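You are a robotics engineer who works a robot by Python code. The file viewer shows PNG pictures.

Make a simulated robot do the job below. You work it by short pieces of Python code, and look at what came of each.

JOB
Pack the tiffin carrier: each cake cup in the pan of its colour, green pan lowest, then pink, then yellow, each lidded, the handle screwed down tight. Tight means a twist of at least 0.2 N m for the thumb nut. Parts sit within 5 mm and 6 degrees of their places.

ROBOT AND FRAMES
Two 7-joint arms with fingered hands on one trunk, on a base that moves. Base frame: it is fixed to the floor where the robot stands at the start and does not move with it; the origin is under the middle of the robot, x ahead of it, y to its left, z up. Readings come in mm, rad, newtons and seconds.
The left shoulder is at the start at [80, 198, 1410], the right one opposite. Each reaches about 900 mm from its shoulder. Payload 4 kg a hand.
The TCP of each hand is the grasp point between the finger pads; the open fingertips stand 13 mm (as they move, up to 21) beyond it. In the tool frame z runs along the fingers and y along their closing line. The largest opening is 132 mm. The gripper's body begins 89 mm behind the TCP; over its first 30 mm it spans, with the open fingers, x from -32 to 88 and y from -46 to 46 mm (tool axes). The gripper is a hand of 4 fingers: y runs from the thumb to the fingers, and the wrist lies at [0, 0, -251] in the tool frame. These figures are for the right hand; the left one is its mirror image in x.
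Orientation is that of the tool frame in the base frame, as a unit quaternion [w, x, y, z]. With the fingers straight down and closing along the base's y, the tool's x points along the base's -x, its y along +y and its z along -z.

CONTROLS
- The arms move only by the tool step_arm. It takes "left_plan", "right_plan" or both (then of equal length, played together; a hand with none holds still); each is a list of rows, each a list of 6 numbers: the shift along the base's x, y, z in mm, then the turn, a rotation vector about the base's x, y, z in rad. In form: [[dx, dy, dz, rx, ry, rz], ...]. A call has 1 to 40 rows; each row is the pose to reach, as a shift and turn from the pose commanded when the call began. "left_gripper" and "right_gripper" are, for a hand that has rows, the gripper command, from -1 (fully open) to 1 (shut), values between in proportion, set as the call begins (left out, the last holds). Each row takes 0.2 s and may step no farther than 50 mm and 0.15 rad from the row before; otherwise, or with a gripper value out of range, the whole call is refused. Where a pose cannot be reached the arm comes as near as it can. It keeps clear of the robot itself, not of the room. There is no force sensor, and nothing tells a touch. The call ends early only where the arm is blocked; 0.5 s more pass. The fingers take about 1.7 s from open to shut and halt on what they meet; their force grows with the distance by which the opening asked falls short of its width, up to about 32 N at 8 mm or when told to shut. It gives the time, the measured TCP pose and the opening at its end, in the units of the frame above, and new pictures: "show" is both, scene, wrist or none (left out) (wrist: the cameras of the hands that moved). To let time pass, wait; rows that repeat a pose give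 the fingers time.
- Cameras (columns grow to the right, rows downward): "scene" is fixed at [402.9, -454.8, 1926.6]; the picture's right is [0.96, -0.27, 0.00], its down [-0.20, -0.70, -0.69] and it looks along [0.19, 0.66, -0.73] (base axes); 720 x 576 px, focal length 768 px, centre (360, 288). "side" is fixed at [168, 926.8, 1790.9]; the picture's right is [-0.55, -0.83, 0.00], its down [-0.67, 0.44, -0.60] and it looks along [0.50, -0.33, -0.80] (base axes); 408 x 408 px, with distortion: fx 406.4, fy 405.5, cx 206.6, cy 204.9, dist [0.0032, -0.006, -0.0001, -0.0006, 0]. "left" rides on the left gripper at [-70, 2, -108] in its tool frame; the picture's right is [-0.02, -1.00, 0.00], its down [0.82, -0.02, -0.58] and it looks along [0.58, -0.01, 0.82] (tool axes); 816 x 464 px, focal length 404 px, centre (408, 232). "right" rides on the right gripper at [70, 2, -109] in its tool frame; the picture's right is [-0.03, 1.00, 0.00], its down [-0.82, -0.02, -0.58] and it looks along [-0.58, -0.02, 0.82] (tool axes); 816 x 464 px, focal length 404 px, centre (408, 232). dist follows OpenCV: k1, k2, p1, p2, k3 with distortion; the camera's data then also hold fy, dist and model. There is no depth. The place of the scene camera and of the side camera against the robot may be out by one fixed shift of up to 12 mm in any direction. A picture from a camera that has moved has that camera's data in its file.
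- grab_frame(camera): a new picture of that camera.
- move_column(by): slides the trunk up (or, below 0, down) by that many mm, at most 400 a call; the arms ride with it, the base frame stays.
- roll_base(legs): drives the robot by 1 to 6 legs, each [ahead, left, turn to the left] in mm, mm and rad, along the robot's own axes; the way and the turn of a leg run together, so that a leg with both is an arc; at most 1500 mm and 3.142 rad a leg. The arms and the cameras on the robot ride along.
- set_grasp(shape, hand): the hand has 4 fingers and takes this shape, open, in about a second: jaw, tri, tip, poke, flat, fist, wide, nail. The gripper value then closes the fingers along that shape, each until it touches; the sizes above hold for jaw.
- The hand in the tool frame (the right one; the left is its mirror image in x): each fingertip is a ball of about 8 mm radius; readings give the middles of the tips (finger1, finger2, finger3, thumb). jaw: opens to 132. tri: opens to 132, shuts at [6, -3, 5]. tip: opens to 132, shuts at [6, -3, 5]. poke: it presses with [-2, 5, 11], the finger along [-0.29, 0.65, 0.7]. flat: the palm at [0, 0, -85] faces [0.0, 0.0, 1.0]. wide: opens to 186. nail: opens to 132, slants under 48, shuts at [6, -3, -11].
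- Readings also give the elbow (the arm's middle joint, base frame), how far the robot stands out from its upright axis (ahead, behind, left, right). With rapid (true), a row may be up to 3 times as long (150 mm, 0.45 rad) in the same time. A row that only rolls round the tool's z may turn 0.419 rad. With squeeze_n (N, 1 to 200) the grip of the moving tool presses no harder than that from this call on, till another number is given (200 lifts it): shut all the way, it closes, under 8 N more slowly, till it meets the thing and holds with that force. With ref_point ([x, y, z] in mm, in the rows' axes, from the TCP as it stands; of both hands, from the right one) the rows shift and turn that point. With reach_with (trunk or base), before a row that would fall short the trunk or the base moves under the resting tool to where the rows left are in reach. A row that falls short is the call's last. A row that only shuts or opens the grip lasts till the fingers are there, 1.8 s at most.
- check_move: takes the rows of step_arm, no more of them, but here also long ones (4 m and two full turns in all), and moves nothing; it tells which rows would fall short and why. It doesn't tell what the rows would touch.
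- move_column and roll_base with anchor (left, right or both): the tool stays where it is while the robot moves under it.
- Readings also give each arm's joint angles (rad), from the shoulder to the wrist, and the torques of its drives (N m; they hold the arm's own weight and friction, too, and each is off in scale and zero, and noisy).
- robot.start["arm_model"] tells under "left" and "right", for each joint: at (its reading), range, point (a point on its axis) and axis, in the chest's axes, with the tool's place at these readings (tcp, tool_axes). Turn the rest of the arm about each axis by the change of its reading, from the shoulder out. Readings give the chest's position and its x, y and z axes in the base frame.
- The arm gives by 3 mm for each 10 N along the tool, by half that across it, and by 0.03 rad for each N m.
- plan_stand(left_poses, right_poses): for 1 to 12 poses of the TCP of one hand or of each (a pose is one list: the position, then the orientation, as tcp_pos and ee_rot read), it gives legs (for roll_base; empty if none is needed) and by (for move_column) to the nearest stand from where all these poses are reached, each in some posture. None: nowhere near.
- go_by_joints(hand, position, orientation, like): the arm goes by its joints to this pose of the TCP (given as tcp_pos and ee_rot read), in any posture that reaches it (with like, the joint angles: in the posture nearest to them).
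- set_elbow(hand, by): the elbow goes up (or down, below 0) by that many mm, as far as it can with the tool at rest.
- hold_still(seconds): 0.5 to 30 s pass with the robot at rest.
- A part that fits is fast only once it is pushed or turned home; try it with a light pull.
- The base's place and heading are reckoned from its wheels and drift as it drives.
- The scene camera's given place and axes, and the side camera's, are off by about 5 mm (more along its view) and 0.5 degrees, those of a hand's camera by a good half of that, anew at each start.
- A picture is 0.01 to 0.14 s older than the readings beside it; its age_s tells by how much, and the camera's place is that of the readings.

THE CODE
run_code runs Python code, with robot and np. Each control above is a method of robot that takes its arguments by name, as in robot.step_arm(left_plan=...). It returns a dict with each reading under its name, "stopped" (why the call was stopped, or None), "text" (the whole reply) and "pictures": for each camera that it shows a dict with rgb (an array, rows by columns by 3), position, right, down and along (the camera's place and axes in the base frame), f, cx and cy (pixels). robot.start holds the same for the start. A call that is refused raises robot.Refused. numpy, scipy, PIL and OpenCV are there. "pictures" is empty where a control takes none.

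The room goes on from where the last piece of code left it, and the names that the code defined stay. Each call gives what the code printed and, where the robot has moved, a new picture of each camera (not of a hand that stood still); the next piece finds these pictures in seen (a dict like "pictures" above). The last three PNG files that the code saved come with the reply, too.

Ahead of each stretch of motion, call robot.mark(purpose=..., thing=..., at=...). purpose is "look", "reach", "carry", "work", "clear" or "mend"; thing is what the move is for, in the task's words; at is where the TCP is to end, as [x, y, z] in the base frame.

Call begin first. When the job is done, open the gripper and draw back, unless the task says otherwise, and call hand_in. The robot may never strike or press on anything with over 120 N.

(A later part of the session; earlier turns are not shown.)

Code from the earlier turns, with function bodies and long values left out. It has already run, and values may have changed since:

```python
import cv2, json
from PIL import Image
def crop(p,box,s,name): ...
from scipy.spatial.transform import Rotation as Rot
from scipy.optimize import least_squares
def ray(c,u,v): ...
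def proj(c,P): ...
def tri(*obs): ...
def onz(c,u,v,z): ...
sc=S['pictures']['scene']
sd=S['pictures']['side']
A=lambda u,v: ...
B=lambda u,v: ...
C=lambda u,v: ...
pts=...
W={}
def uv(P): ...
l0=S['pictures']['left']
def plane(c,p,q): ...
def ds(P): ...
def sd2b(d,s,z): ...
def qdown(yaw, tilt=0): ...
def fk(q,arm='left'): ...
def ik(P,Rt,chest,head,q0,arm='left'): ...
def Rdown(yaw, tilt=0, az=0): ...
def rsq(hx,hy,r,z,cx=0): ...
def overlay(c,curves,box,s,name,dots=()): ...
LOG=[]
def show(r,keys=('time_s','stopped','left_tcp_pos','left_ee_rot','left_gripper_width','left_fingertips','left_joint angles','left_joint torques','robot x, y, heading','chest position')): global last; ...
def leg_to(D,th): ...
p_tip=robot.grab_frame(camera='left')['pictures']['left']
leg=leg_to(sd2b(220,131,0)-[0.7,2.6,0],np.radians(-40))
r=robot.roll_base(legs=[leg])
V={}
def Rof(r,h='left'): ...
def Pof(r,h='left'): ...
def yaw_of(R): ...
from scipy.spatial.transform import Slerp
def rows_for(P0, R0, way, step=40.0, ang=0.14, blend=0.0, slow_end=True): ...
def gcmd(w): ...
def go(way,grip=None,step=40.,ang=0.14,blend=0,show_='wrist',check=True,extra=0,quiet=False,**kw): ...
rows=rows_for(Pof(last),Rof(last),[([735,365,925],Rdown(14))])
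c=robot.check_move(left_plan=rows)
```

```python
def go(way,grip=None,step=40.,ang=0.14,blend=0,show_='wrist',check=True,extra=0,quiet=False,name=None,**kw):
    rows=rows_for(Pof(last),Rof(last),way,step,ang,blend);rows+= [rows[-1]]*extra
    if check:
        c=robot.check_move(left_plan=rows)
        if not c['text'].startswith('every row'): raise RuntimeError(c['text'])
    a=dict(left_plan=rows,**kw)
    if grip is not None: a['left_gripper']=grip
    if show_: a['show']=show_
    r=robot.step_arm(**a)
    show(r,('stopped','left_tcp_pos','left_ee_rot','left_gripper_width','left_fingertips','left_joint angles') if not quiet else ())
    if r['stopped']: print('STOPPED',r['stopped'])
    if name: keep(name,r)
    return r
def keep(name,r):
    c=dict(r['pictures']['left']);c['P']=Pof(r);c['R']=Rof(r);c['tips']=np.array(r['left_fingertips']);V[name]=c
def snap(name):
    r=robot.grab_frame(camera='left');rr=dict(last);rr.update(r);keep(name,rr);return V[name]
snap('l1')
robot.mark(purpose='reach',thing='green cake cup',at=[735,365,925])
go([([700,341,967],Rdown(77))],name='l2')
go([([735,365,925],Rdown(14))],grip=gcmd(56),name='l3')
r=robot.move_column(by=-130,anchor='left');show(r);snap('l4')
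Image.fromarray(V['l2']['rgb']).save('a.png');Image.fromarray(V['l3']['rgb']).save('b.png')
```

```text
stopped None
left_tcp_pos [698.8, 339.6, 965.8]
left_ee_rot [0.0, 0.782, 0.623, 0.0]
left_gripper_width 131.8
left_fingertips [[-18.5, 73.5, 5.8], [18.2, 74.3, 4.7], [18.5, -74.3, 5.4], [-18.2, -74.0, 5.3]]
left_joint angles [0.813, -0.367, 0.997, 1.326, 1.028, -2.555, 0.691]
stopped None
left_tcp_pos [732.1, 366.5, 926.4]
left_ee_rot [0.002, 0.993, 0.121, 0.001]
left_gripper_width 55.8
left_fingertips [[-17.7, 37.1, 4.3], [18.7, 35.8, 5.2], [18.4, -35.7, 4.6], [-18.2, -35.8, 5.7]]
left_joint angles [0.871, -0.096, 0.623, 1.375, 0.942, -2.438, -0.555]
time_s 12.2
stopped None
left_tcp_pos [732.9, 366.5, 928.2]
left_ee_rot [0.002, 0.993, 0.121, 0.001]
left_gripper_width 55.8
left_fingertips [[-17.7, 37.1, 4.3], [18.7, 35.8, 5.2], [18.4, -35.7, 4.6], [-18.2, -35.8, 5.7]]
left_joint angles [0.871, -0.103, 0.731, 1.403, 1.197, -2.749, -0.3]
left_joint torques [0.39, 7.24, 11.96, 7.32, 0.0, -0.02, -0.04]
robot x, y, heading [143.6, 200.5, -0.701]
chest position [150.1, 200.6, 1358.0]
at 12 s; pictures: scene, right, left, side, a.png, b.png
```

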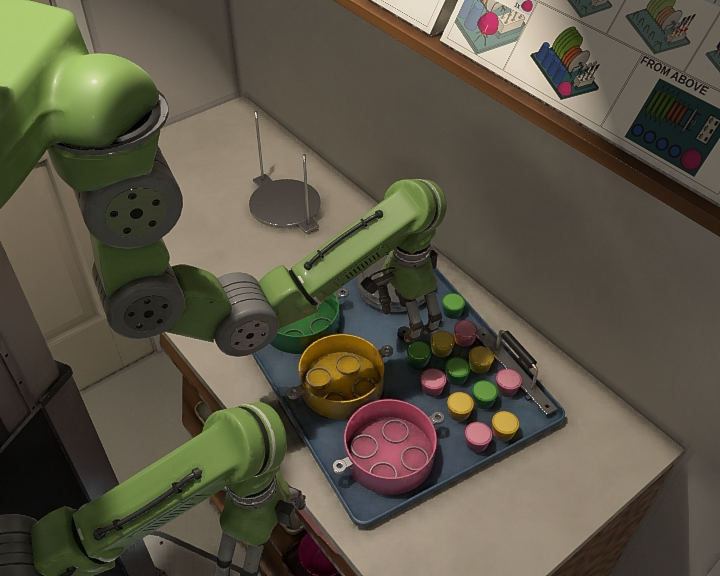

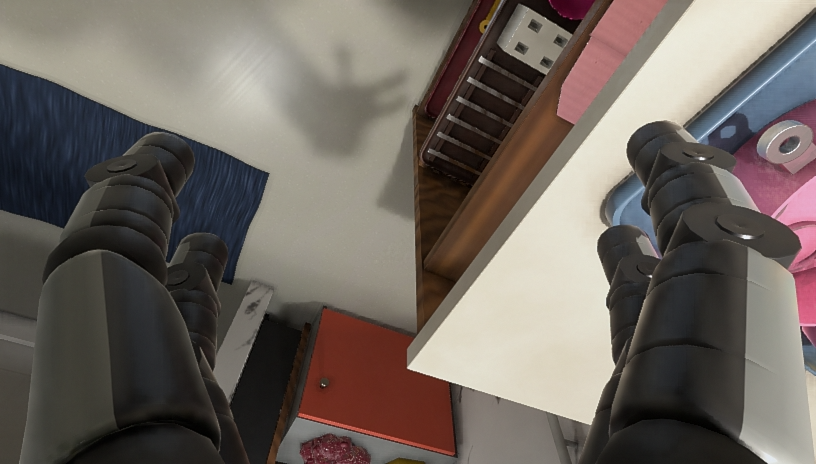

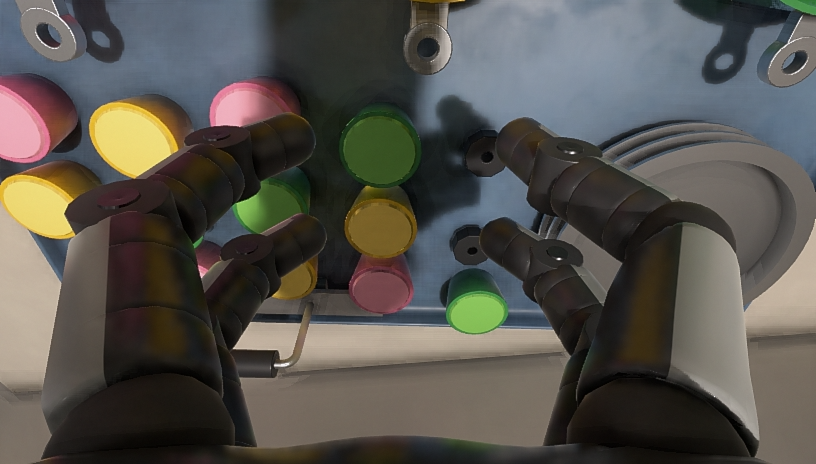

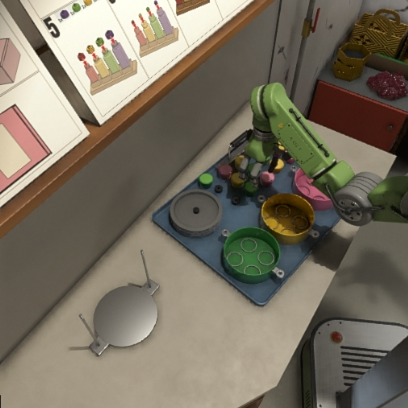

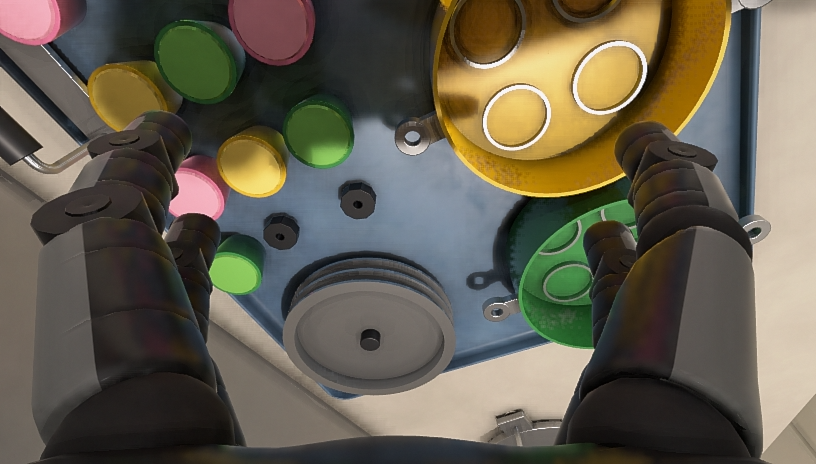

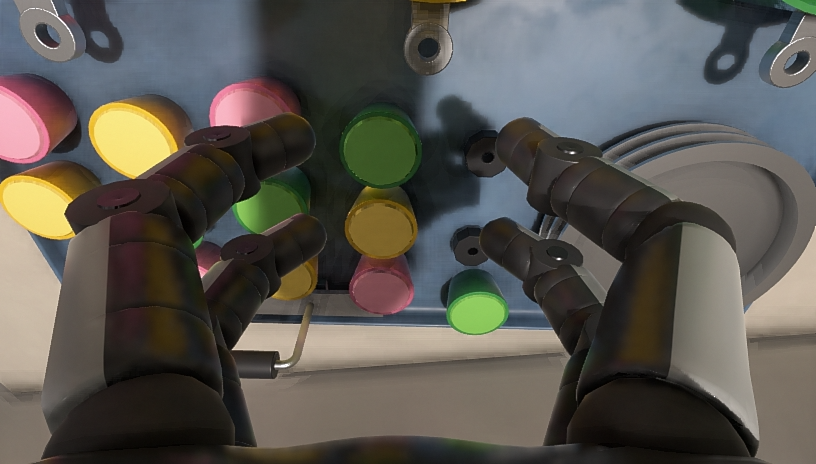

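```python
print(last['text'][:300])
def toolcam(c):
    R=c['R'];return dict(position=R.T@(c['position']-c['P']),right=R.T@c['right'],down=R.T@c['down'],along=R.T@c['along'],f=c['f'],cx=c['cx'],cy=c['cy'],rgb=c['rgb'])
np.set_printoptions(precision=3)
for n in ['l1','l2','l3','l4']:
    t=toolcam(V[n]);print(n,t['position'],t['right'],t['down'],t['along'])
np.set_printoptions(precision=1)
def onx(c,u,v,x):
    o,d=ray(c,u,v);return o+d*(x-o[0])/d[0]
t=toolcam(V['l4'])
for n,p,x in [('dist',(215,135),-26.5),('dist',(570,148),-26.5),('mid',(122,197),-27.5),('dist far',(247,246),10),('dist far',(557,250),10)]:
    print(n,onx(t,*p,x))
t1=toolcam(V['l1'])
for n,p,x in [('dist',(124,139),-26.5),('dist',(683,151),-26.5),('mid',(88,205),-27.5)]:
    print(n,onx(t1,*p,x))
def circ(C,r,n=48,ax=(0,0,1)):
    ax=np.array(ax,float);ax/=np.linalg.norm(ax);a=np.cross(ax,[0,1,0] if abs(ax[1])<0.9 else [1,0,0]);a/=np.linalg.norm(a);b=np.cross(ax,a)
    t=np.linspace(0,2*np.pi,n+1);return np.array(C)+r*(np.outer(np.cos(t),a)+np.outer(np.sin(t),b))
def sph(c,C,r):
    d=np.array(C)-c['position'];L=np.linalg.norm(d);return circ(C-d*(r/L)**2,r*np.sqrt(1-(r/L)**2),48,d)
overlay(t,[(sph(t,p,8),(255,0,0)) for p in V['l4']['tips']],(40,80,420,330),4,'a.png')
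overlay(t,[(sph(t,p,8),(255,0,0)) for p in V['l4']['tips']],(420,80,800,330),4,'b.png')
crop(seen['scene'],(350,230,470,360),9,'c.png')
```

```text
time_s: 12.2
left_tcp_pos: [732.9, 366.5, 928.2]
left_ee_rot: [0.002, 0.993, 0.121, 0.001]
left_gripper_width: 55.8
left_shape: tip
left_fingertips: [[-17.7, 37.1, 4.3], [18.7, 35.8, 5.2], [18.4, -35.7, 4.6], [-18.2, -35.8, 5.7]]
left_joint angles: [0.871, -0.103, 0.731, 1.403, 1.197, -2.749, -0.3]

l1 [ -69.113    1.502 -106.555] [-0.025 -1.    -0.   ] [ 0.815 -0.02  -0.579] [ 0.579 -0.014  0.815]
l2 [ -67.019    2.131 -107.2  ] [-0.025 -1.     0.001] [ 0.816 -0.021 -0.577] [ 0.577 -0.014  0.816]
l3 [ -69.681    3.368 -107.991] [-0.026 -1.     0.001] [ 0.816 -0.022 -0.578] [ 0.578 -0.014  0.816]
l4 [ -69.806    2.202 -107.597] [-0.028 -1.     0.001] [ 0.816 -0.024 -0.578] [ 0.577 -0.015  0.816]
dist [-26.5  53.5  -3. ]
dist [-26.5 -42.7  -5.3]
mid [-27.5  58.  -38.1]
dist far [10.  51.6 -4.7]
dist far [ 10.  -48.7  -3. ]
dist [-26.5  73.7  -7.8]
dist [-26.5 -72.4  -7. ]
mid [-27.5  61.  -41.3]
at 12 s; pictures: a.png, b.png, c.png
```

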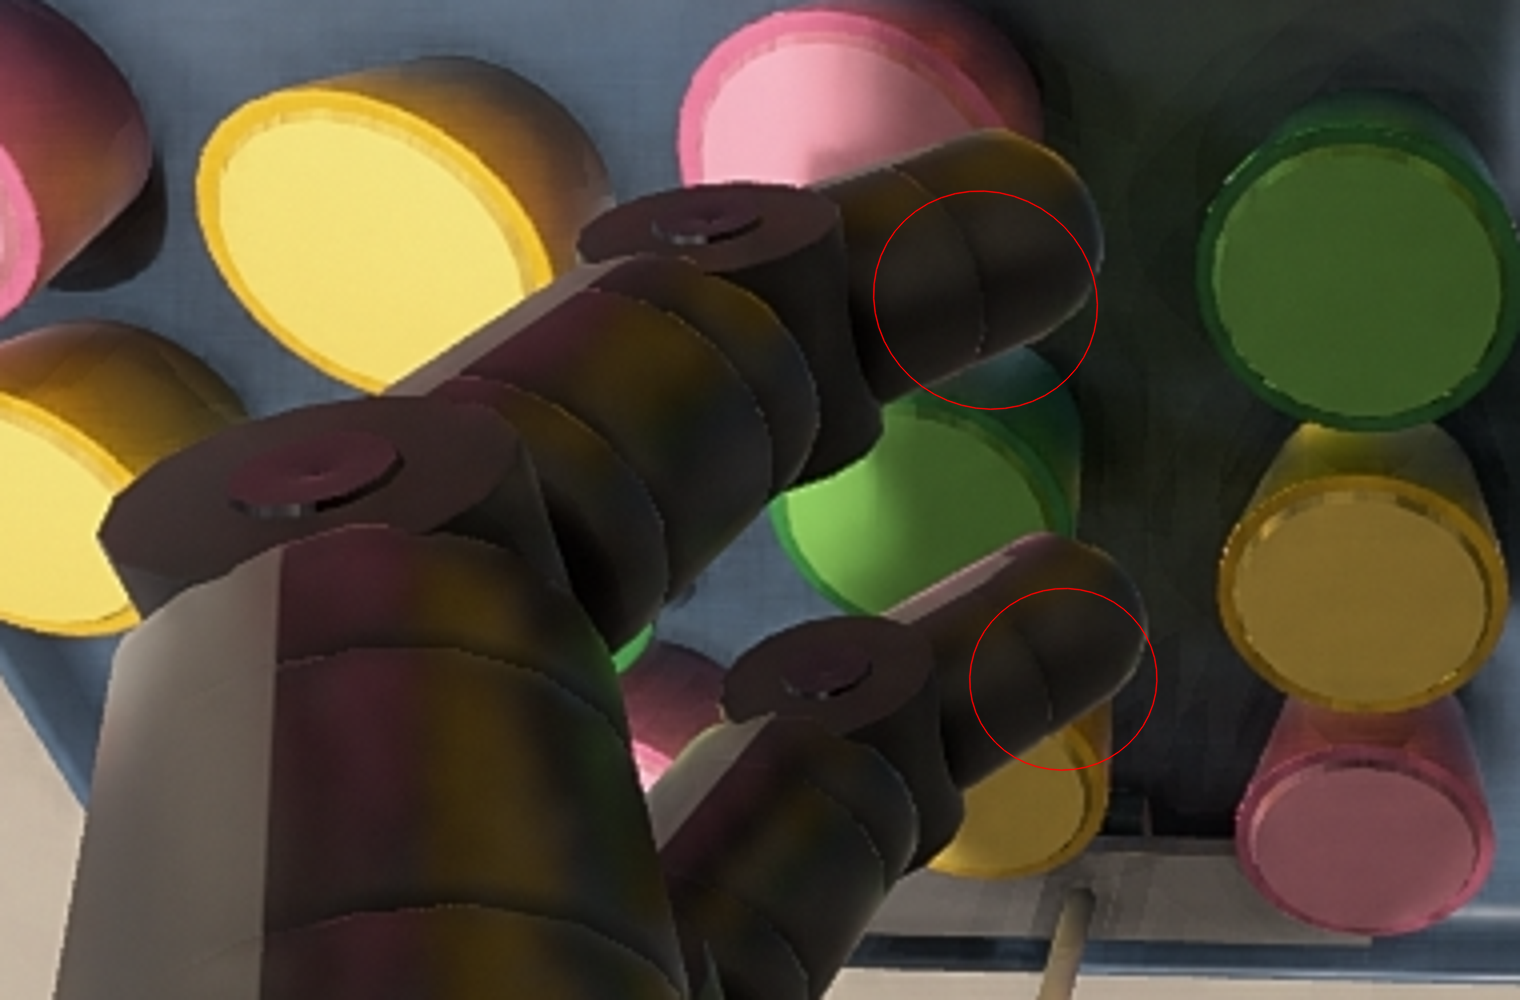

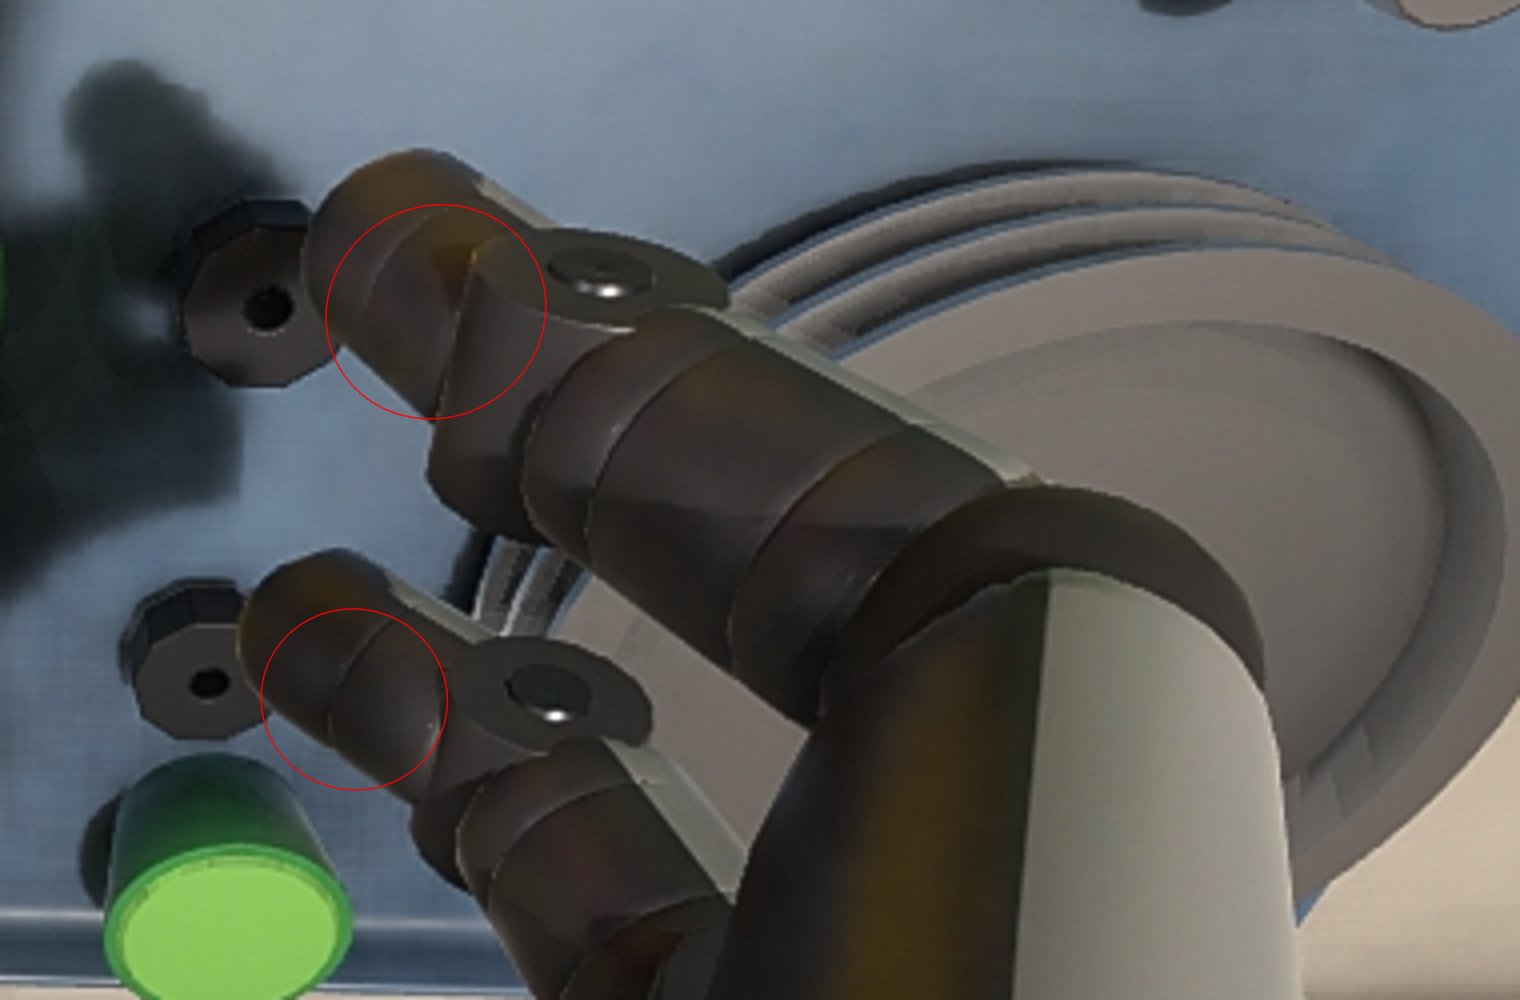

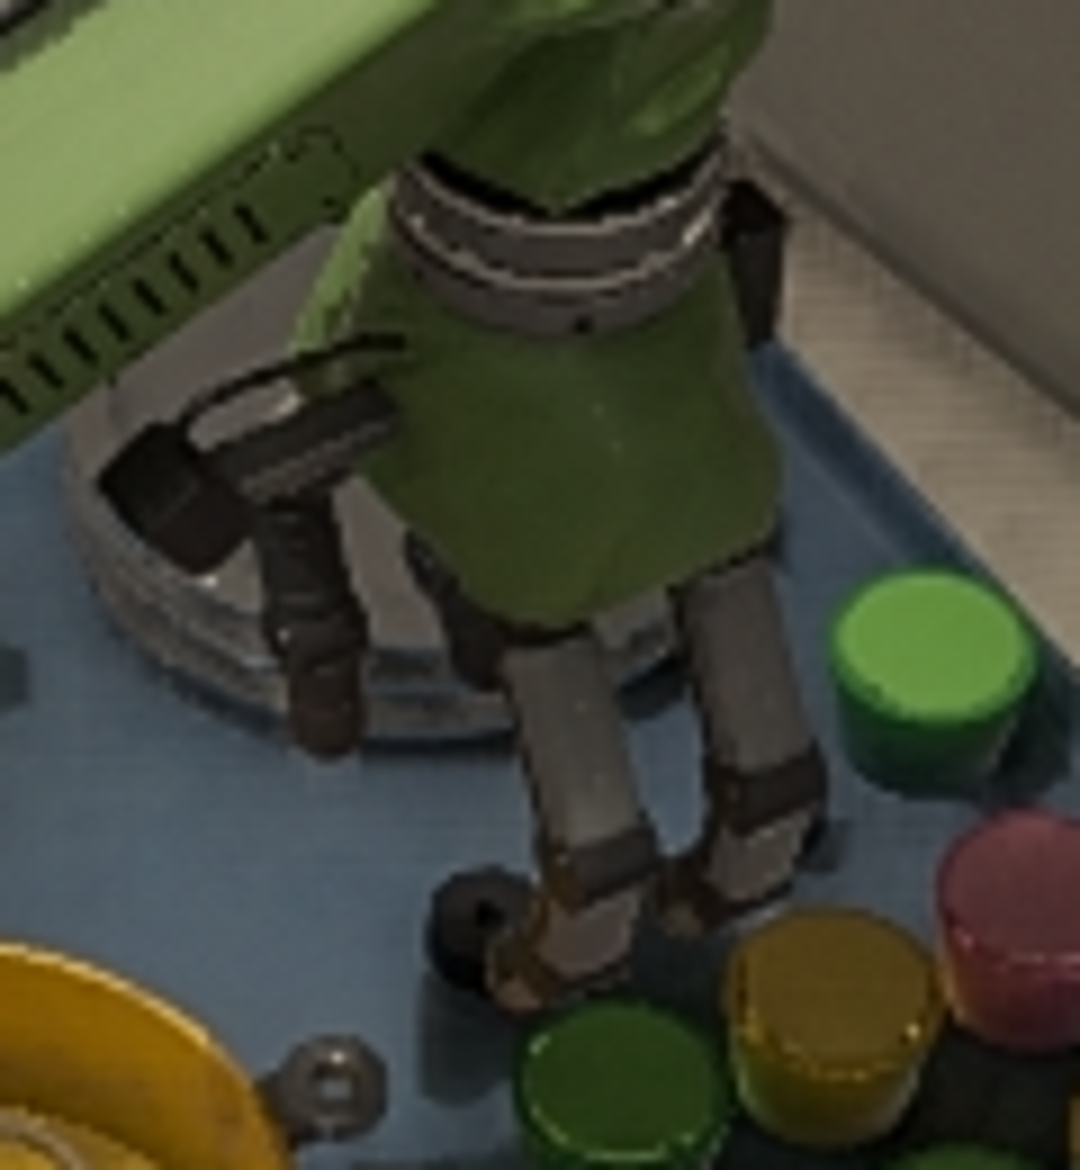

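```python
from scipy.ndimage import map_coordinates, gaussian_filter
def edgepts(c,curve,k=4,sign=None,thr=4.0):
    if 'sm' not in c: c['sm']=np.stack([gaussian_filter(c['rgb'][...,j].astype(float),0.7) for j in range(3)],-1)
    p=proj(c,curve);tg=np.gradient(p,axis=0);nr=np.c_[tg[:,1],-tg[:,0]];nr/=np.linalg.norm(nr,axis=1)[:,None]+1e-12
    ts=np.arange(-k-0.5,k+0.51,0.25);H,Wd=c['rgb'].shape[:2];out=[];idx=[];st=[]
    for i in range(len(p)):
        q=p[i]+ts[:,None]*nr[i]-0.5
        if q.min()<1 or q[:,0].max()>Wd-2 or q[:,1].max()>H-2: continue
        v=np.stack([map_coordinates(c['sm'][...,j],[q[:,1],q[:,0]],order=1) for j in range(3)],1)
        g=np.linalg.norm(v[4:]-v[:-4],axis=1);tt=ts[2:-2]
        j=np.argmax(g*(1-0.25*(tt/k)**2))
        if g[j]<thr or j in (0,len(g)-1): continue
        w=np.clip(g-0.7*g[j],0,None)*(abs(tt-tt[j])<=1.0)
        out.append(p[i]+(w@tt/w.sum())*nr[i]);idx.append(i);st.append(g[j])
    return np.array(out),np.array(idx)
def backz(c,pts,z):
    x=(pts[:,0]-c['cx'])/c['f'];y=(pts[:,1]-c['cy'])/c.get('fy',c['f'])
    d=np.outer(x,c['right'])+np.outer(y,c['down'])+c['along']
    return c['position']+d*((z-c['position'][2])/d[:,2])[:,None]
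def fitcirc(c,C,r,ks=(6,3,2),free_r=True,arc=None,n=90):
    C=np.array(C,float)
    for k in ks:
        a=np.radians(np.linspace(*(arc or (0,360)),n));cv_=C+r*np.c_[np.cos(a),np.sin(a),0*a]
        e,_=edgepts(c,cv_,k)
        if len(e)<8: return C,r,9,0
        Q=backz(c,e,C[2])[:,:2]
        f=lambda x:np.linalg.norm(Q-x[:2],axis=1)-(x[2] if free_r else r)
        s=least_squares(f,[C[0],C[1],r],loss='cauchy',f_scale=0.3)
        C[:2]=s.x[:2]
        if free_r:r=s.x[2]
    res=np.abs(s.fun);return C,r,np.median(res),(res<0.5).sum()/n
obs={
'l1':{'y_far':(312.8,78),'y_near':(513.5,222.4),'p_near':(702.5,52),'g_near':(393.5,329.5),'nut1':(212,57.8),'knob':(69,155),'ry++':(370,145.5),'ry+-':(416,84.5),'ry--':(476,132.7),'ry-+':(428,185.5)},
'l2':{'y_far':(412.5,137.5),'g_far':(496,312),'g_near':(755,230.5),'nut1':(357.5,202),'nut2':(280,236),'knob':(370.5,343),'ry++':(517,117),'ry-+':(610,77),'G2':(318,135),'Y1':(250,166),'G1':(235,270),'G3':(195,64)},
'l4':{'y_far':(428,51.5),'p_far':(48,35.5),'g_far':(794,64),'nut1':(487,157.5),'nut2':(472,251),'G2':(380.5,150),'Y1':(381,229),'P1':(381,290),'G1':(477,313),'Y3':(133,143)}}
for n,o in obs.items():
    for k,p in o.items():
        if k in W: print(n,k,onz(V[n],*p,W[k][2])-W[k])
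for k in ['y_far','nut1','nut2','knob','G2','Y1','G1','g_far','g_near','ry++','ry-+']:
    P,e=tri(*[(V[n],*obs[n][k]) for n in obs if k in obs[n]]);print(k,P,e)
crop(V['l2'],(200,90,540,410),4,'a.png');crop(V['l4'],(0,0,408,240),4,'b.png');crop(V['l4'],(408,0,816,240),4,'c.png')
```

```text
l1 y_far [ 7.7 -6.3  0. ]
l1 y_near [ 5.1 -7.5  0. ]
l1 p_near [  3.8 -11.1   0. ]
l1 g_near [ 6.5 -3.7  0. ]
l1 nut1 [10.1 -6.4  0. ]
l1 knob [11.9 -3.3  0. ]
l2 y_far [ 8.1 -7.   0. ]
l2 g_far [ 9.5 -2.6  0. ]
l2 g_near [ 4.7 -5.6  0. ]
l2 nut1 [ 9.9 -9.1  0. ]
l2 nut2 [12.4 -7.   0. ]
l2 knob [10.5 -5.   0. ]
l2 G2 [10. -9.  0.]
l2 Y1 [12.  -9.9  0. ]
l2 G1 [ 9.5 -9.6  0. ]
l2 G3 [ 12.4 -11.1   0. ]
l4 y_far [  7.7 -10.4   0. ]
l4 p_far [  9.5 -21.    0. ]
l4 g_far [ 7.1 -3.5  0. ]
l4 nut1 [  9.1 -10.    0. ]
l4 nut2 [12.  -9.6  0. ]
l4 G2 [  7.7 -12.1   0. ]
l4 Y1 [ 10.1 -11.9   0. ]
l4 P1 [ 12.7 -12.5   0. ]
l4 G1 [12.4 -8.9  0. ]
l4 Y3 [  9.9 -20.3   0. ]
y_far [702.  367.1 839.7] [1.3 0.2 1.4]
nut1 [755.5 422.9 808.1] [1.9 0.6 1.4]
nut2 [822.7 437.2 812.5] [0.7 0.7]
knob [781.4 566.  822.5] [0.1 0.1]
G2 [760.3 357.6 827.5] [1.6 1.6]
Y1 [813.5 370.3 825. ] [1.1 1.1]
G1 [865.4 455.  825.8] [0.9 0.9]
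g_far [661.9 540.2 828.3] [1.2 1.2]
g_near [460.1 502.3 817.3] [0.8 0.8]
ry++ [627.3 391.3 779. ] [0.3 0.3]
ry-+ [557.8 378.8 768.6] [0.1 0.1]
at 12 s; pictures: a.png, b.png, c.png
```

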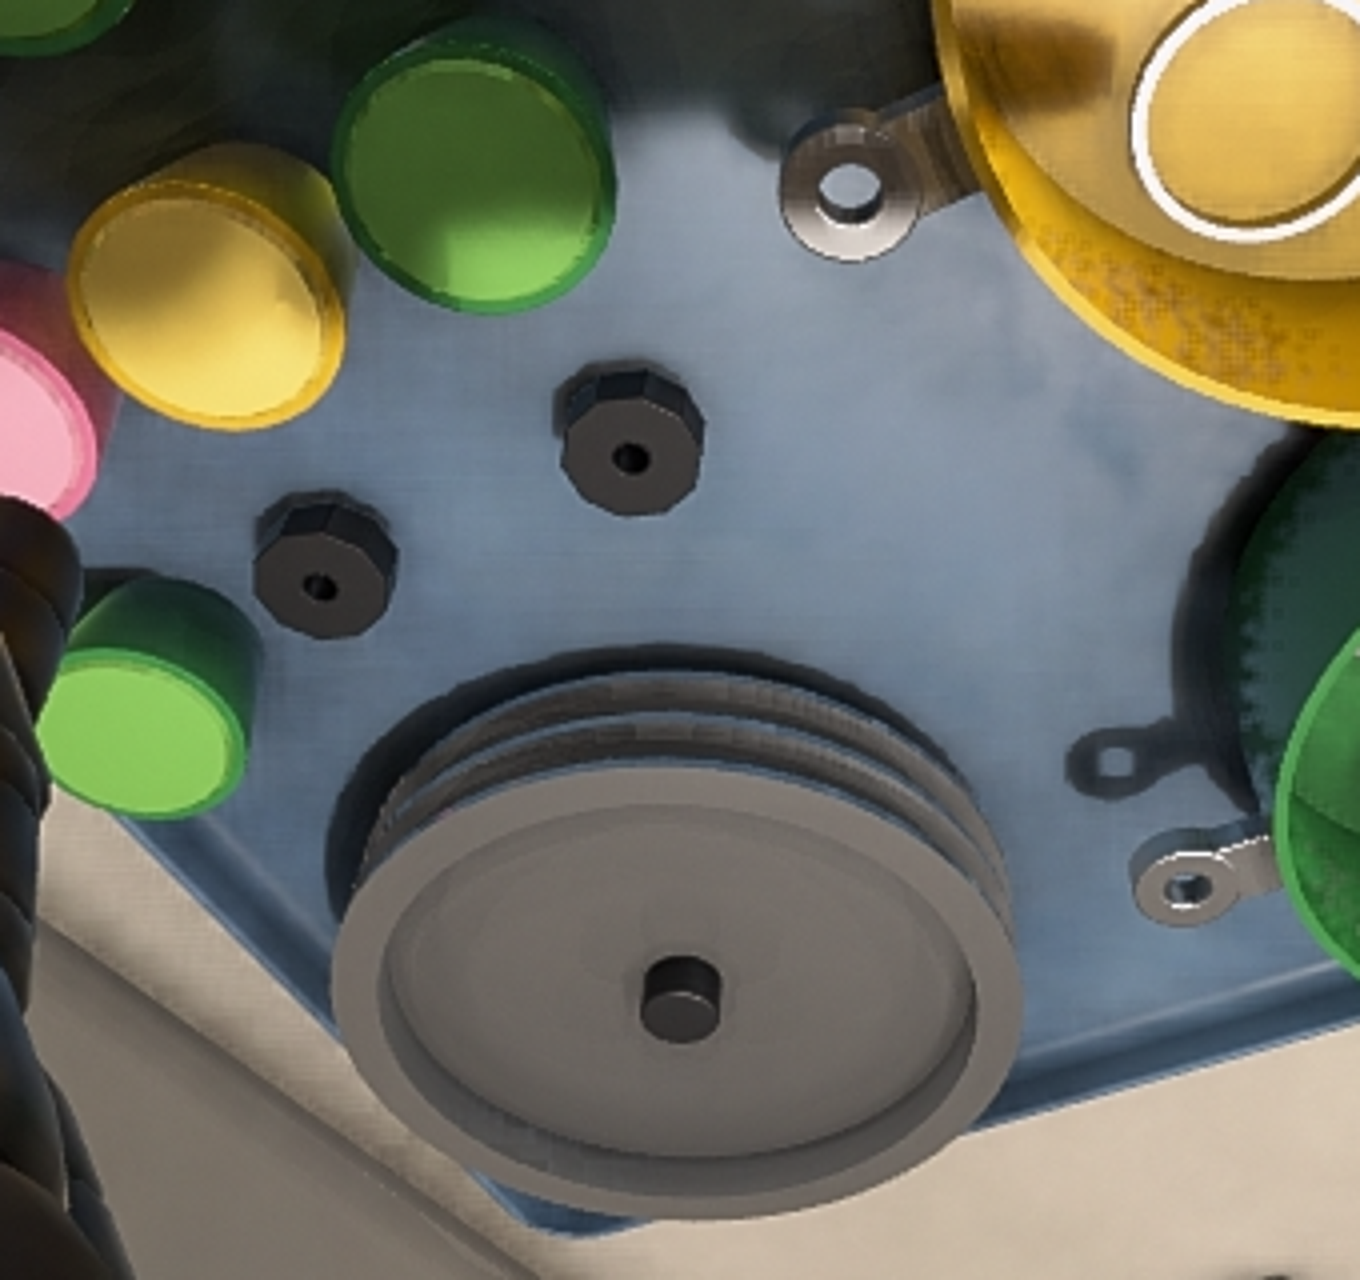

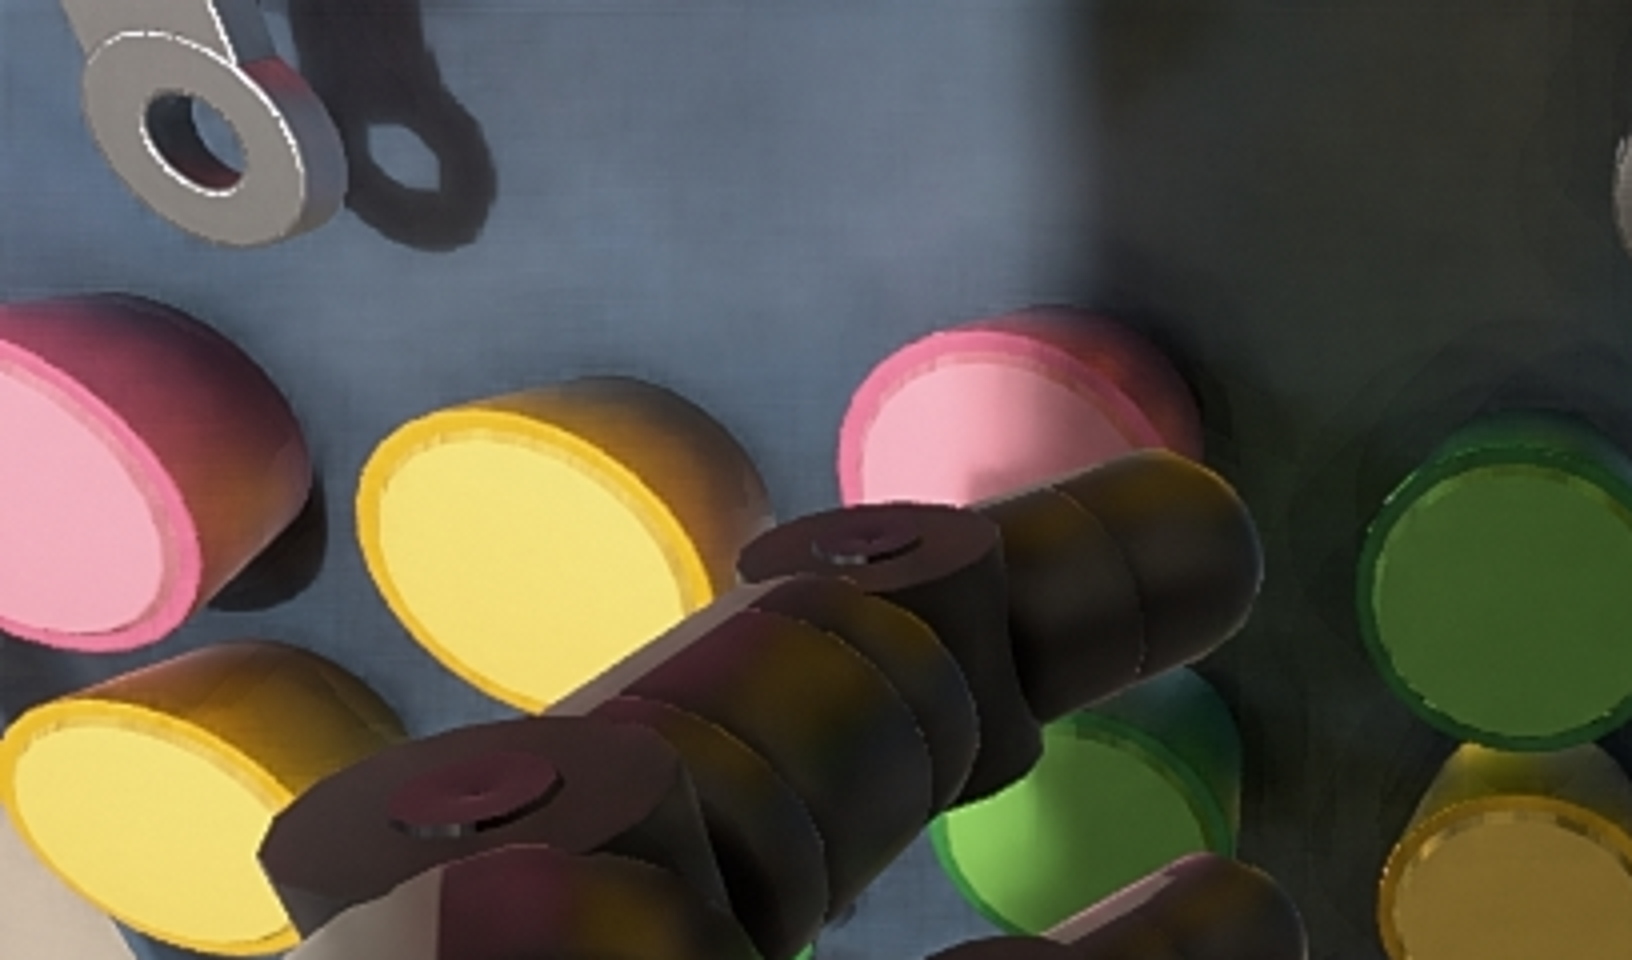

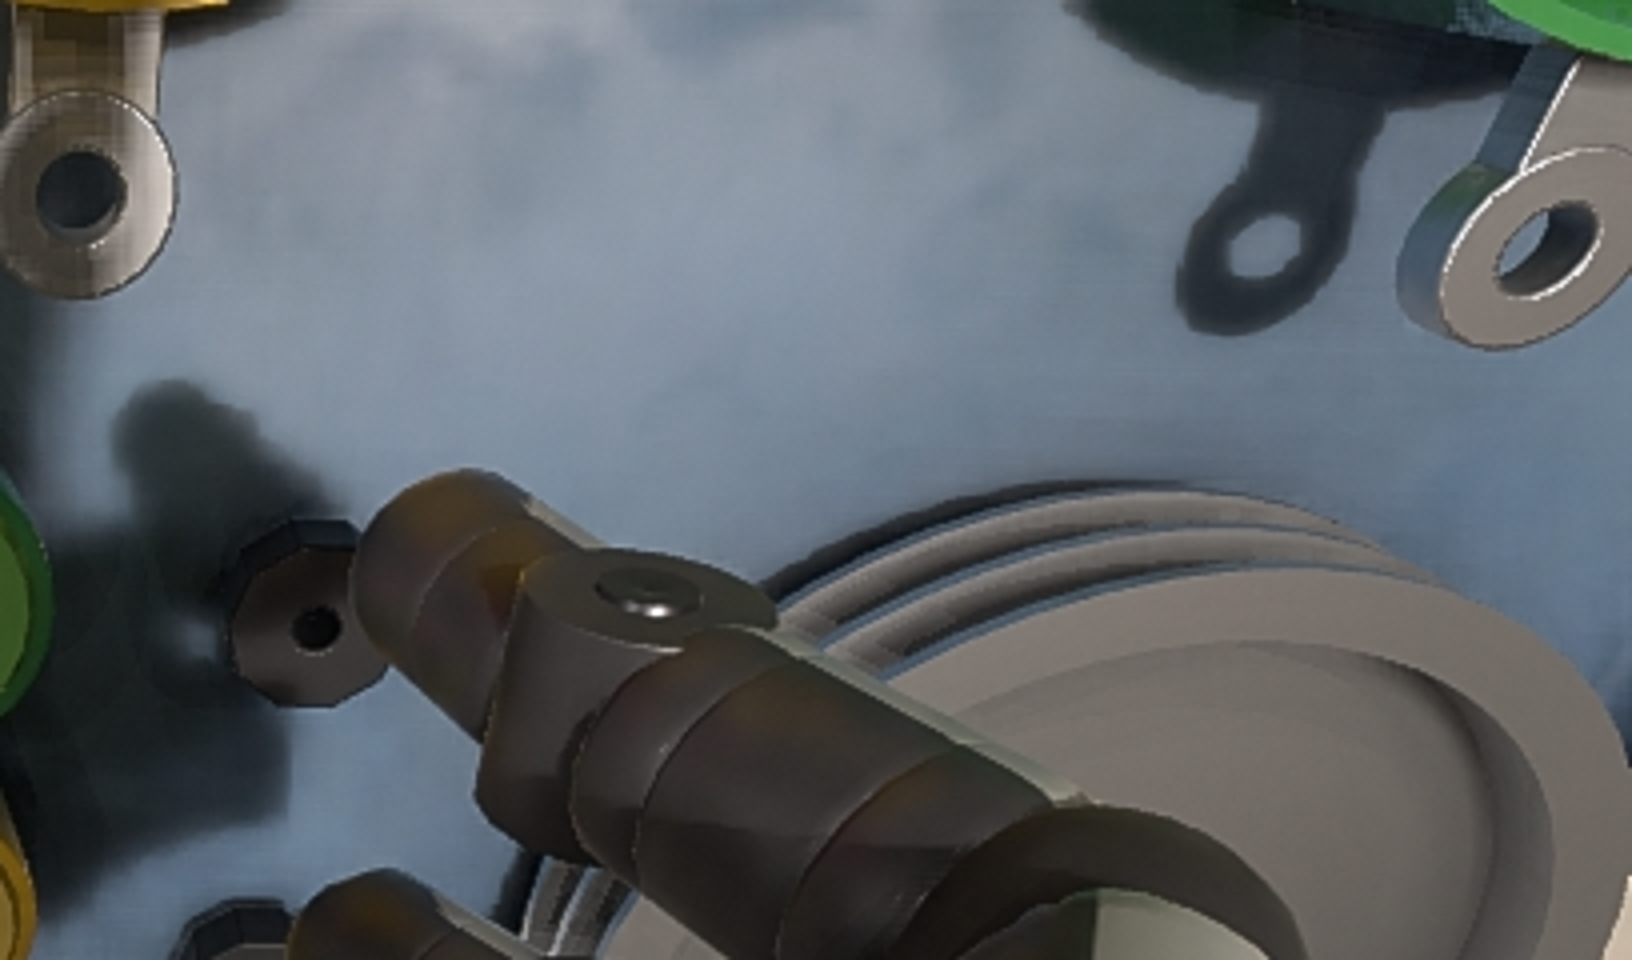

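```python
MR=np.array([[-0.025,-1,0.0005],[0.816,-0.021,-0.578],[0.578,-0.014,0.816]]);U_,_,Vt_=np.linalg.svd(MR);MR=U_@Vt_ # rows: right, down, along in tool
MP=np.array([-69.8,2.2,-107.9])
def prep(c):
    # mean tool pose from the two noisy readings
    Rc=np.array([c['right'],c['down'],c['along']]);U_,_,Vt_=np.linalg.svd(Rc);Rc=U_@Vt_
    R2=Rc.T@MR;R=Rot.from_matrix(np.array([R2,c['R']])).mean().as_matrix()
    c['R0']=R;c['P0']=0.5*(c['P']+c['position']-R2@MP)
def handcam(c,mount,dv=np.zeros(6)):
    R=Rot.from_rotvec(dv[3:]).as_matrix()@c['R0'];P=c['P0']+dv[:3]
    ax=(R@Rot.from_rotvec(mount[3:]).as_matrix()@MR.T).T
    d=dict(position=P+R@(MP+mount[:3]),right=ax[0],down=ax[1],along=ax[2],f=c['f'],cx=c['cx'],cy=c['cy'],rgb=c['rgb'],P=P,R=R)
    if 'sm' not in c: c['sm']=np.stack([gaussian_filter(c['rgb'][...,j].astype(float),0.7) for j in range(3)],-1)
    d['sm']=c['sm'];return d
def fixcam(c,dv):
    Rm=Rot.from_rotvec(dv[3:]).as_matrix();d={k:v for k,v in c.items()}
    d['position']=c['position']+dv[:3]
    for k in('right','down','along'): d[k]=Rm@c[k]
    return d
for n in ['l1','l2','l3','l4']: prep(V[n])
class Par:
    def __init__(s): s.v={};s.pr={}
    def add(s,k,v,sig=None,mean=None):
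        s.v[k]=np.atleast_1d(np.array(v,float))
        if sig is not None: s.pr[k]=(np.array(s.v[k] if mean is None else mean,float).copy(),np.array(sig,float))
    def solve(s,fun,keys=None,loss='soft_l1',fs=1.0,nfev=30):
        keys=keys or list(s.v);sz=[len(s.v[k]) for k in keys];ix=np.cumsum([0]+sz)
        def un(x):
            d=dict(s.v);d.update({k:x[ix[i]:ix[i+1]] for i,k in enumerate(keys)});return d
        def f(x):
            d=un(x);r=fun(d)
            r=np.sign(r)*fs*np.sqrt(np.log1p((r/fs)**2)) if loss=='cauchy' else (np.sign(r)*fs*np.sqrt(2*(np.sqrt(1+(r/fs)**2)-1)))
            return np.concatenate([r]+[(d[k]-s.pr[k][0])/s.pr[k][1] for k in keys if k in s.pr])
        x0=np.concatenate([s.v[k] for k in keys]);o=least_squares(f,x0,x_scale='jac',max_nfev=nfev)
        s.v=un(o.x)
        try: sg=np.sqrt(np.diag(np.linalg.inv(o.jac.T@o.jac)));s.sig={k:sg[ix[i]:ix[i+1]] for i,k in enumerate(keys)}
        except Exception: pass
        return fun(s.v)
pm=Par()
pm.add('mount',np.zeros(6),[2]*3+[0.004]*3)
pm.add('sc',np.zeros(6),[12]*3+[0.012]*3);pm.add('sd',np.zeros(6),[12]*3+[0.012]*3)
for n in ['l1','l2','l4']: pm.add(n,np.zeros(6),[0.7]*3+[0.0015]*3)
off=np.array([9,-9,0])
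for k in 'gyp': pm.add('pan'+k,list(((W[k+'_near']+W[k+'_far'])/2+off)[:2])+[np.radians(14)])
pm.add('L',95);pm.add('zeye',833);pm.add('a',31);pm.add('zring',799);pm.add('zcup',821);pm.add('znut',807)
cups=[c+str(i) for c in 'GPY' for i in (1,2,3,4)]
for k in cups+['nut1','nut2']: pm.add(k,(W[k]+off)[:2])
for k in ['knob','h1','h2','rodA_top','rodB_top','rodA_bot','rodB_bot']: pm.add(k,W[k]+off)
def panpt(d,k,x,y,z):
    p=d['pan'+k];c_,s_=np.cos(p[2]),np.sin(p[2]);return np.array([p[0]+x*c_-y*s_,p[1]+x*s_+y*c_,z])
al={'ring_g':'rg++','ring_g2':'rg-+','ring_y':'ry++','ring_p':'rp++','ring_p2':'rp+-'}
def point(d,k):
    k=al.get(k,k)
    if k in cups: return np.r_[d[k],d['zcup']]
    if k in('nut1','nut2'): return np.r_[d[k],d['znut']]
    if k.endswith('_near'): return panpt(d,k[0],-d['L'][0],0,d['zeye'][0])
    if k.endswith('_far'): return panpt(d,k[0],d['L'][0],0,d['zeye'][0])
    if k[0]=='r' and k[2] in '+-': return panpt(d,k[1],float(k[2]+'1')*d['a'][0],float(k[3]+'1')*d['a'][0],d['zring'][0])
    return d[k]
obs['l2'].update({'y_far':(412.6,137.7),'nut1':(357.7,204.4),'nut2':(280,236.7),'knob':(370,343.7),'g_far':(496.3,312),'G2':(318.5,136),'Y1':(251.7,166.3)})
obs['l4'].update({'y_far':(428.2,49.3),'p_far':(48.2,35.5),'g_far':(795,62.3)})
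obs['sc']={k:o[0][1:] for k,o in pts.items() if 'tray' not in k};obs['sd']={k:o[1][1:] for k,o in pts.items() if 'tray' not in k}
def cams(d,names):
    return {n:(fixcam(sc,d['sc']) if n=='sc' else fixcam(sd,d['sd']) if n=='sd' else handcam(V[n],d['mount'],d[n])) for n in names}
def res_pts(d):
    cs=cams(d,obs);o=[]
    for n in obs:
        o.append(((proj(cs[n],np.array([point(d,k) for k in obs[n]]))-np.array(list(obs[n].values())))/(0.4 if n[0]=='s' else 0.8)).ravel())
    return np.concatenate(o)
r=pm.solve(res_pts);print(np.sqrt(np.mean(r**2)),np.abs(r).max())
np.set_printoptions(precision=3)
for k,v in pm.v.items(): print(k,v,pm.sig[k])
```

```text
0.5864559165667073 4.143696665996686
mount [ 1.218 -1.291 -0.161  0.002  0.004 -0.002] [0.799 0.827 1.969 0.002 0.002 0.003]
sc [ 0.295 -4.212 -4.598  0.003 -0.009 -0.003] [5.072 6.267 6.735 0.003 0.003 0.004]
sd [ 8.62   0.672 -1.291 -0.011 -0.    -0.007] [5.335 6.037 5.871 0.004 0.004 0.004]
l1 [-0.159 -0.213  0.186 -0.    -0.     0.001] [0.63  0.629 0.564 0.001 0.001 0.001]
l2 [ 0.208  0.192  0.172  0.    -0.    -0.001] [0.505 0.506 0.515 0.001 0.001 0.001]
l4 [-0.079  0.033 -0.338  0.    -0.     0.   ] [0.629 0.632 0.554 0.001 0.001 0.001]
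pang [570.406 505.456   0.244] [1.271 1.497 0.005]
pany [609.343 344.922   0.242] [0.882 0.715 0.005]
panp [648.194 184.377   0.237] [0.88  1.151 0.005]
L [94.271] [0.63]
zeye [842.932] [2.717]
a [30.476] [0.258]
zring [807.687] [2.901]
zcup [832.224] [2.804]
znut [817.492] [2.959]
G1 [862.468 455.017] [1.427 1.324]
G2 [758.897 359.044] [0.801 0.74 ]
G3 [813.723 304.597] [1.056 0.788]
G4 [840.295 243.066] [1.326 1.214]
P1 [859.85  383.394] [1.363 1.026]
P2 [763.025 292.466] [1.01  1.038]
P3 [891.126 255.186] [1.571 1.275]
P4 [796.655 165.403] [1.24  1.449]
Y1 [809.25  371.068] [1.013 0.853]
Y2 [863.791 316.832] [1.425 1.176]
Y3 [789.963 230.35 ] [0.986 1.043]
Y4 [848.54 173.29] [1.449 1.476]
nut1 [752.428 420.956] [0.806 1.002]
nut2 [820.24  437.475] [1.189 1.193]
knob [774.79  549.758 840.203] [1.162 1.888 2.926]
h1 [898.233 382.667 808.44 ] [1.692 1.405 3.254]
h2 [938.7   192.568 816.744] [1.985 1.635 3.279]
rodA_top [584.613 953.265 993.413] [2.646 4.392 2.783]
rodB_top [649.552 777.195 993.583] [1.986 3.31  2.576]
rodA_bot [585.444 954.091 808.783] [2.716 4.436 3.694]
rodB_bot [649.789 777.171 808.112] [1.98 3.25 3.32]
at 12 s; pictures: none, as the robot has not moved
```

```python
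def mkmask(polys):
    m=np.zeros((464,816),np.uint8)
    for p in polys: cv2.fillPoly(m,[np.array(p,np.int32)],1)
    m[430:]=1;return cv2.dilate(m,np.ones((7,7),np.uint8))
M132=mkmask([[(30,464),(30,210),(88,175),(86,140),(135,118),(165,108),(195,130),(190,170),(172,205),(200,210),(224,230),(214,290),(212,345),(250,435)],[(550,440),(590,345),(588,285),(580,230),(605,218),(632,222),(628,180),(612,145),(630,120),(662,118),(720,150),(722,180),(755,240),(765,464)]])
M56=mkmask([[(40,464),(40,380),(75,235),(62,205),(110,178),(145,178),(183,140),(200,124),(290,110),(318,135),(310,160),(262,188),(245,205),(210,240),(230,232),(305,210),(328,235),(283,282),(235,335),(260,440)],[(540,440),(560,350),(525,300),(478,240),(500,215),(560,235),(590,250),(595,235),(525,205),(493,145),(520,115),(600,145),(690,198),(738,245),(762,464)]])
V['l1']['mask']=M132;V['l2']['mask']=M132;V['l4']['mask']=M56;V['l3']['mask']=M56
d=pm.v;cs=cams(d,obs)
# first guesses of sizes
c=cs['l1']
for z in (850,853,856,859,862):
    q=np.array([onz(c,280+u/5,20+v/5,z)[:2] for u,v in [(196,660),(1250,640),(720,1135),(720,166),(300,985),(1100,1000),(1100,310),(400,262)]])
    s=least_squares(lambda x:np.linalg.norm(q-x[:2],axis=1)-x[2],[609,345,75]);print(z,s.x,np.abs(s.fun).max())
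c=cs['l2']
for z in (836,840,844):
    q=np.array([onz(c,200+u/4,90+v/4,z)[:2] for u,v in [(331,985),(1022,995),(680,1220),(670,764)]])
    s=least_squares(lambda x:np.linalg.norm(q-x[:2],axis=1)-x[2],[775,550,75]);print(z,s.x,np.abs(s.fun).max())
    q=np.array([onz(c,200+u/4,90+v/4,z)[:2] for u,v in [(377,985),(976,990),(680,1187),(670,803)]])
    s=least_squares(lambda x:np.linalg.norm(q-x[:2],axis=1)-x[2],[775,550,75]);print(z,s.x,np.abs(s.fun).max())
print(fitcirc(cs['l4'],point(d,'G2'),22),fitcirc(cs['l4'],point(d,'G1'),22),fitcirc(cs['l1'],point(d,'ry++'),22.5,ks=(2,1.5)),fitcirc(cs['l4'],point(d,'y_far'),11,ks=(2,1.5)),fitcirc(cs['l4'],point(d,'y_far'),5,ks=(2,1.5)))
```

```text
850 [607.44  347.325  76.883] 2.1311739121525477
853 [608.679 346.508  76.023] 2.1073116754473205
856 [609.918 345.69   75.162] 2.083449428571811
859 [611.157 344.873  74.301] 2.059587167089873
862 [612.396 344.055  73.44 ] 2.0357248921897053
836 [776.975 556.637  77.652] 0.31373249070654197
836 [776.548 554.745  66.292] 0.85866384206372
840 [775.423 551.881  76.345] 0.3084519456586037
840 [775.003 550.021  65.176] 0.8442114286455507
844 [773.871 547.125  75.038] 0.30317152409422476
844 [773.457 545.297  64.06 ] 0.8297590998304898
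(array([760.135, 360.251, 832.224]), np.float64(21.141395535492904), np.float64(0.21126007884770814), np.float64(0.6777777777777778)) (array([863.383, 455.441, 832.224]), np.float64(22.56284823468546), np.float64(0.1660072113427571), np.float64(0.9111111111111111)) (array([631.092, 382.497, 807.687]), np.float64(22.785683612394923), np.float64(0.10860354247993698), np.float64(1.0)) (array([701.076, 367.444, 842.932]), np.float64(10.598399565122222), np.float64(0.10731715481181503), np.float64(0.9111111111111111)) (array([701.068, 367.836, 842.932]), np.float64(4.940692470734315), np.float64(0.0822468169165953), np.float64(0.9333333333333333))
at 12 s; pictures: none, as the robot has not moved
```

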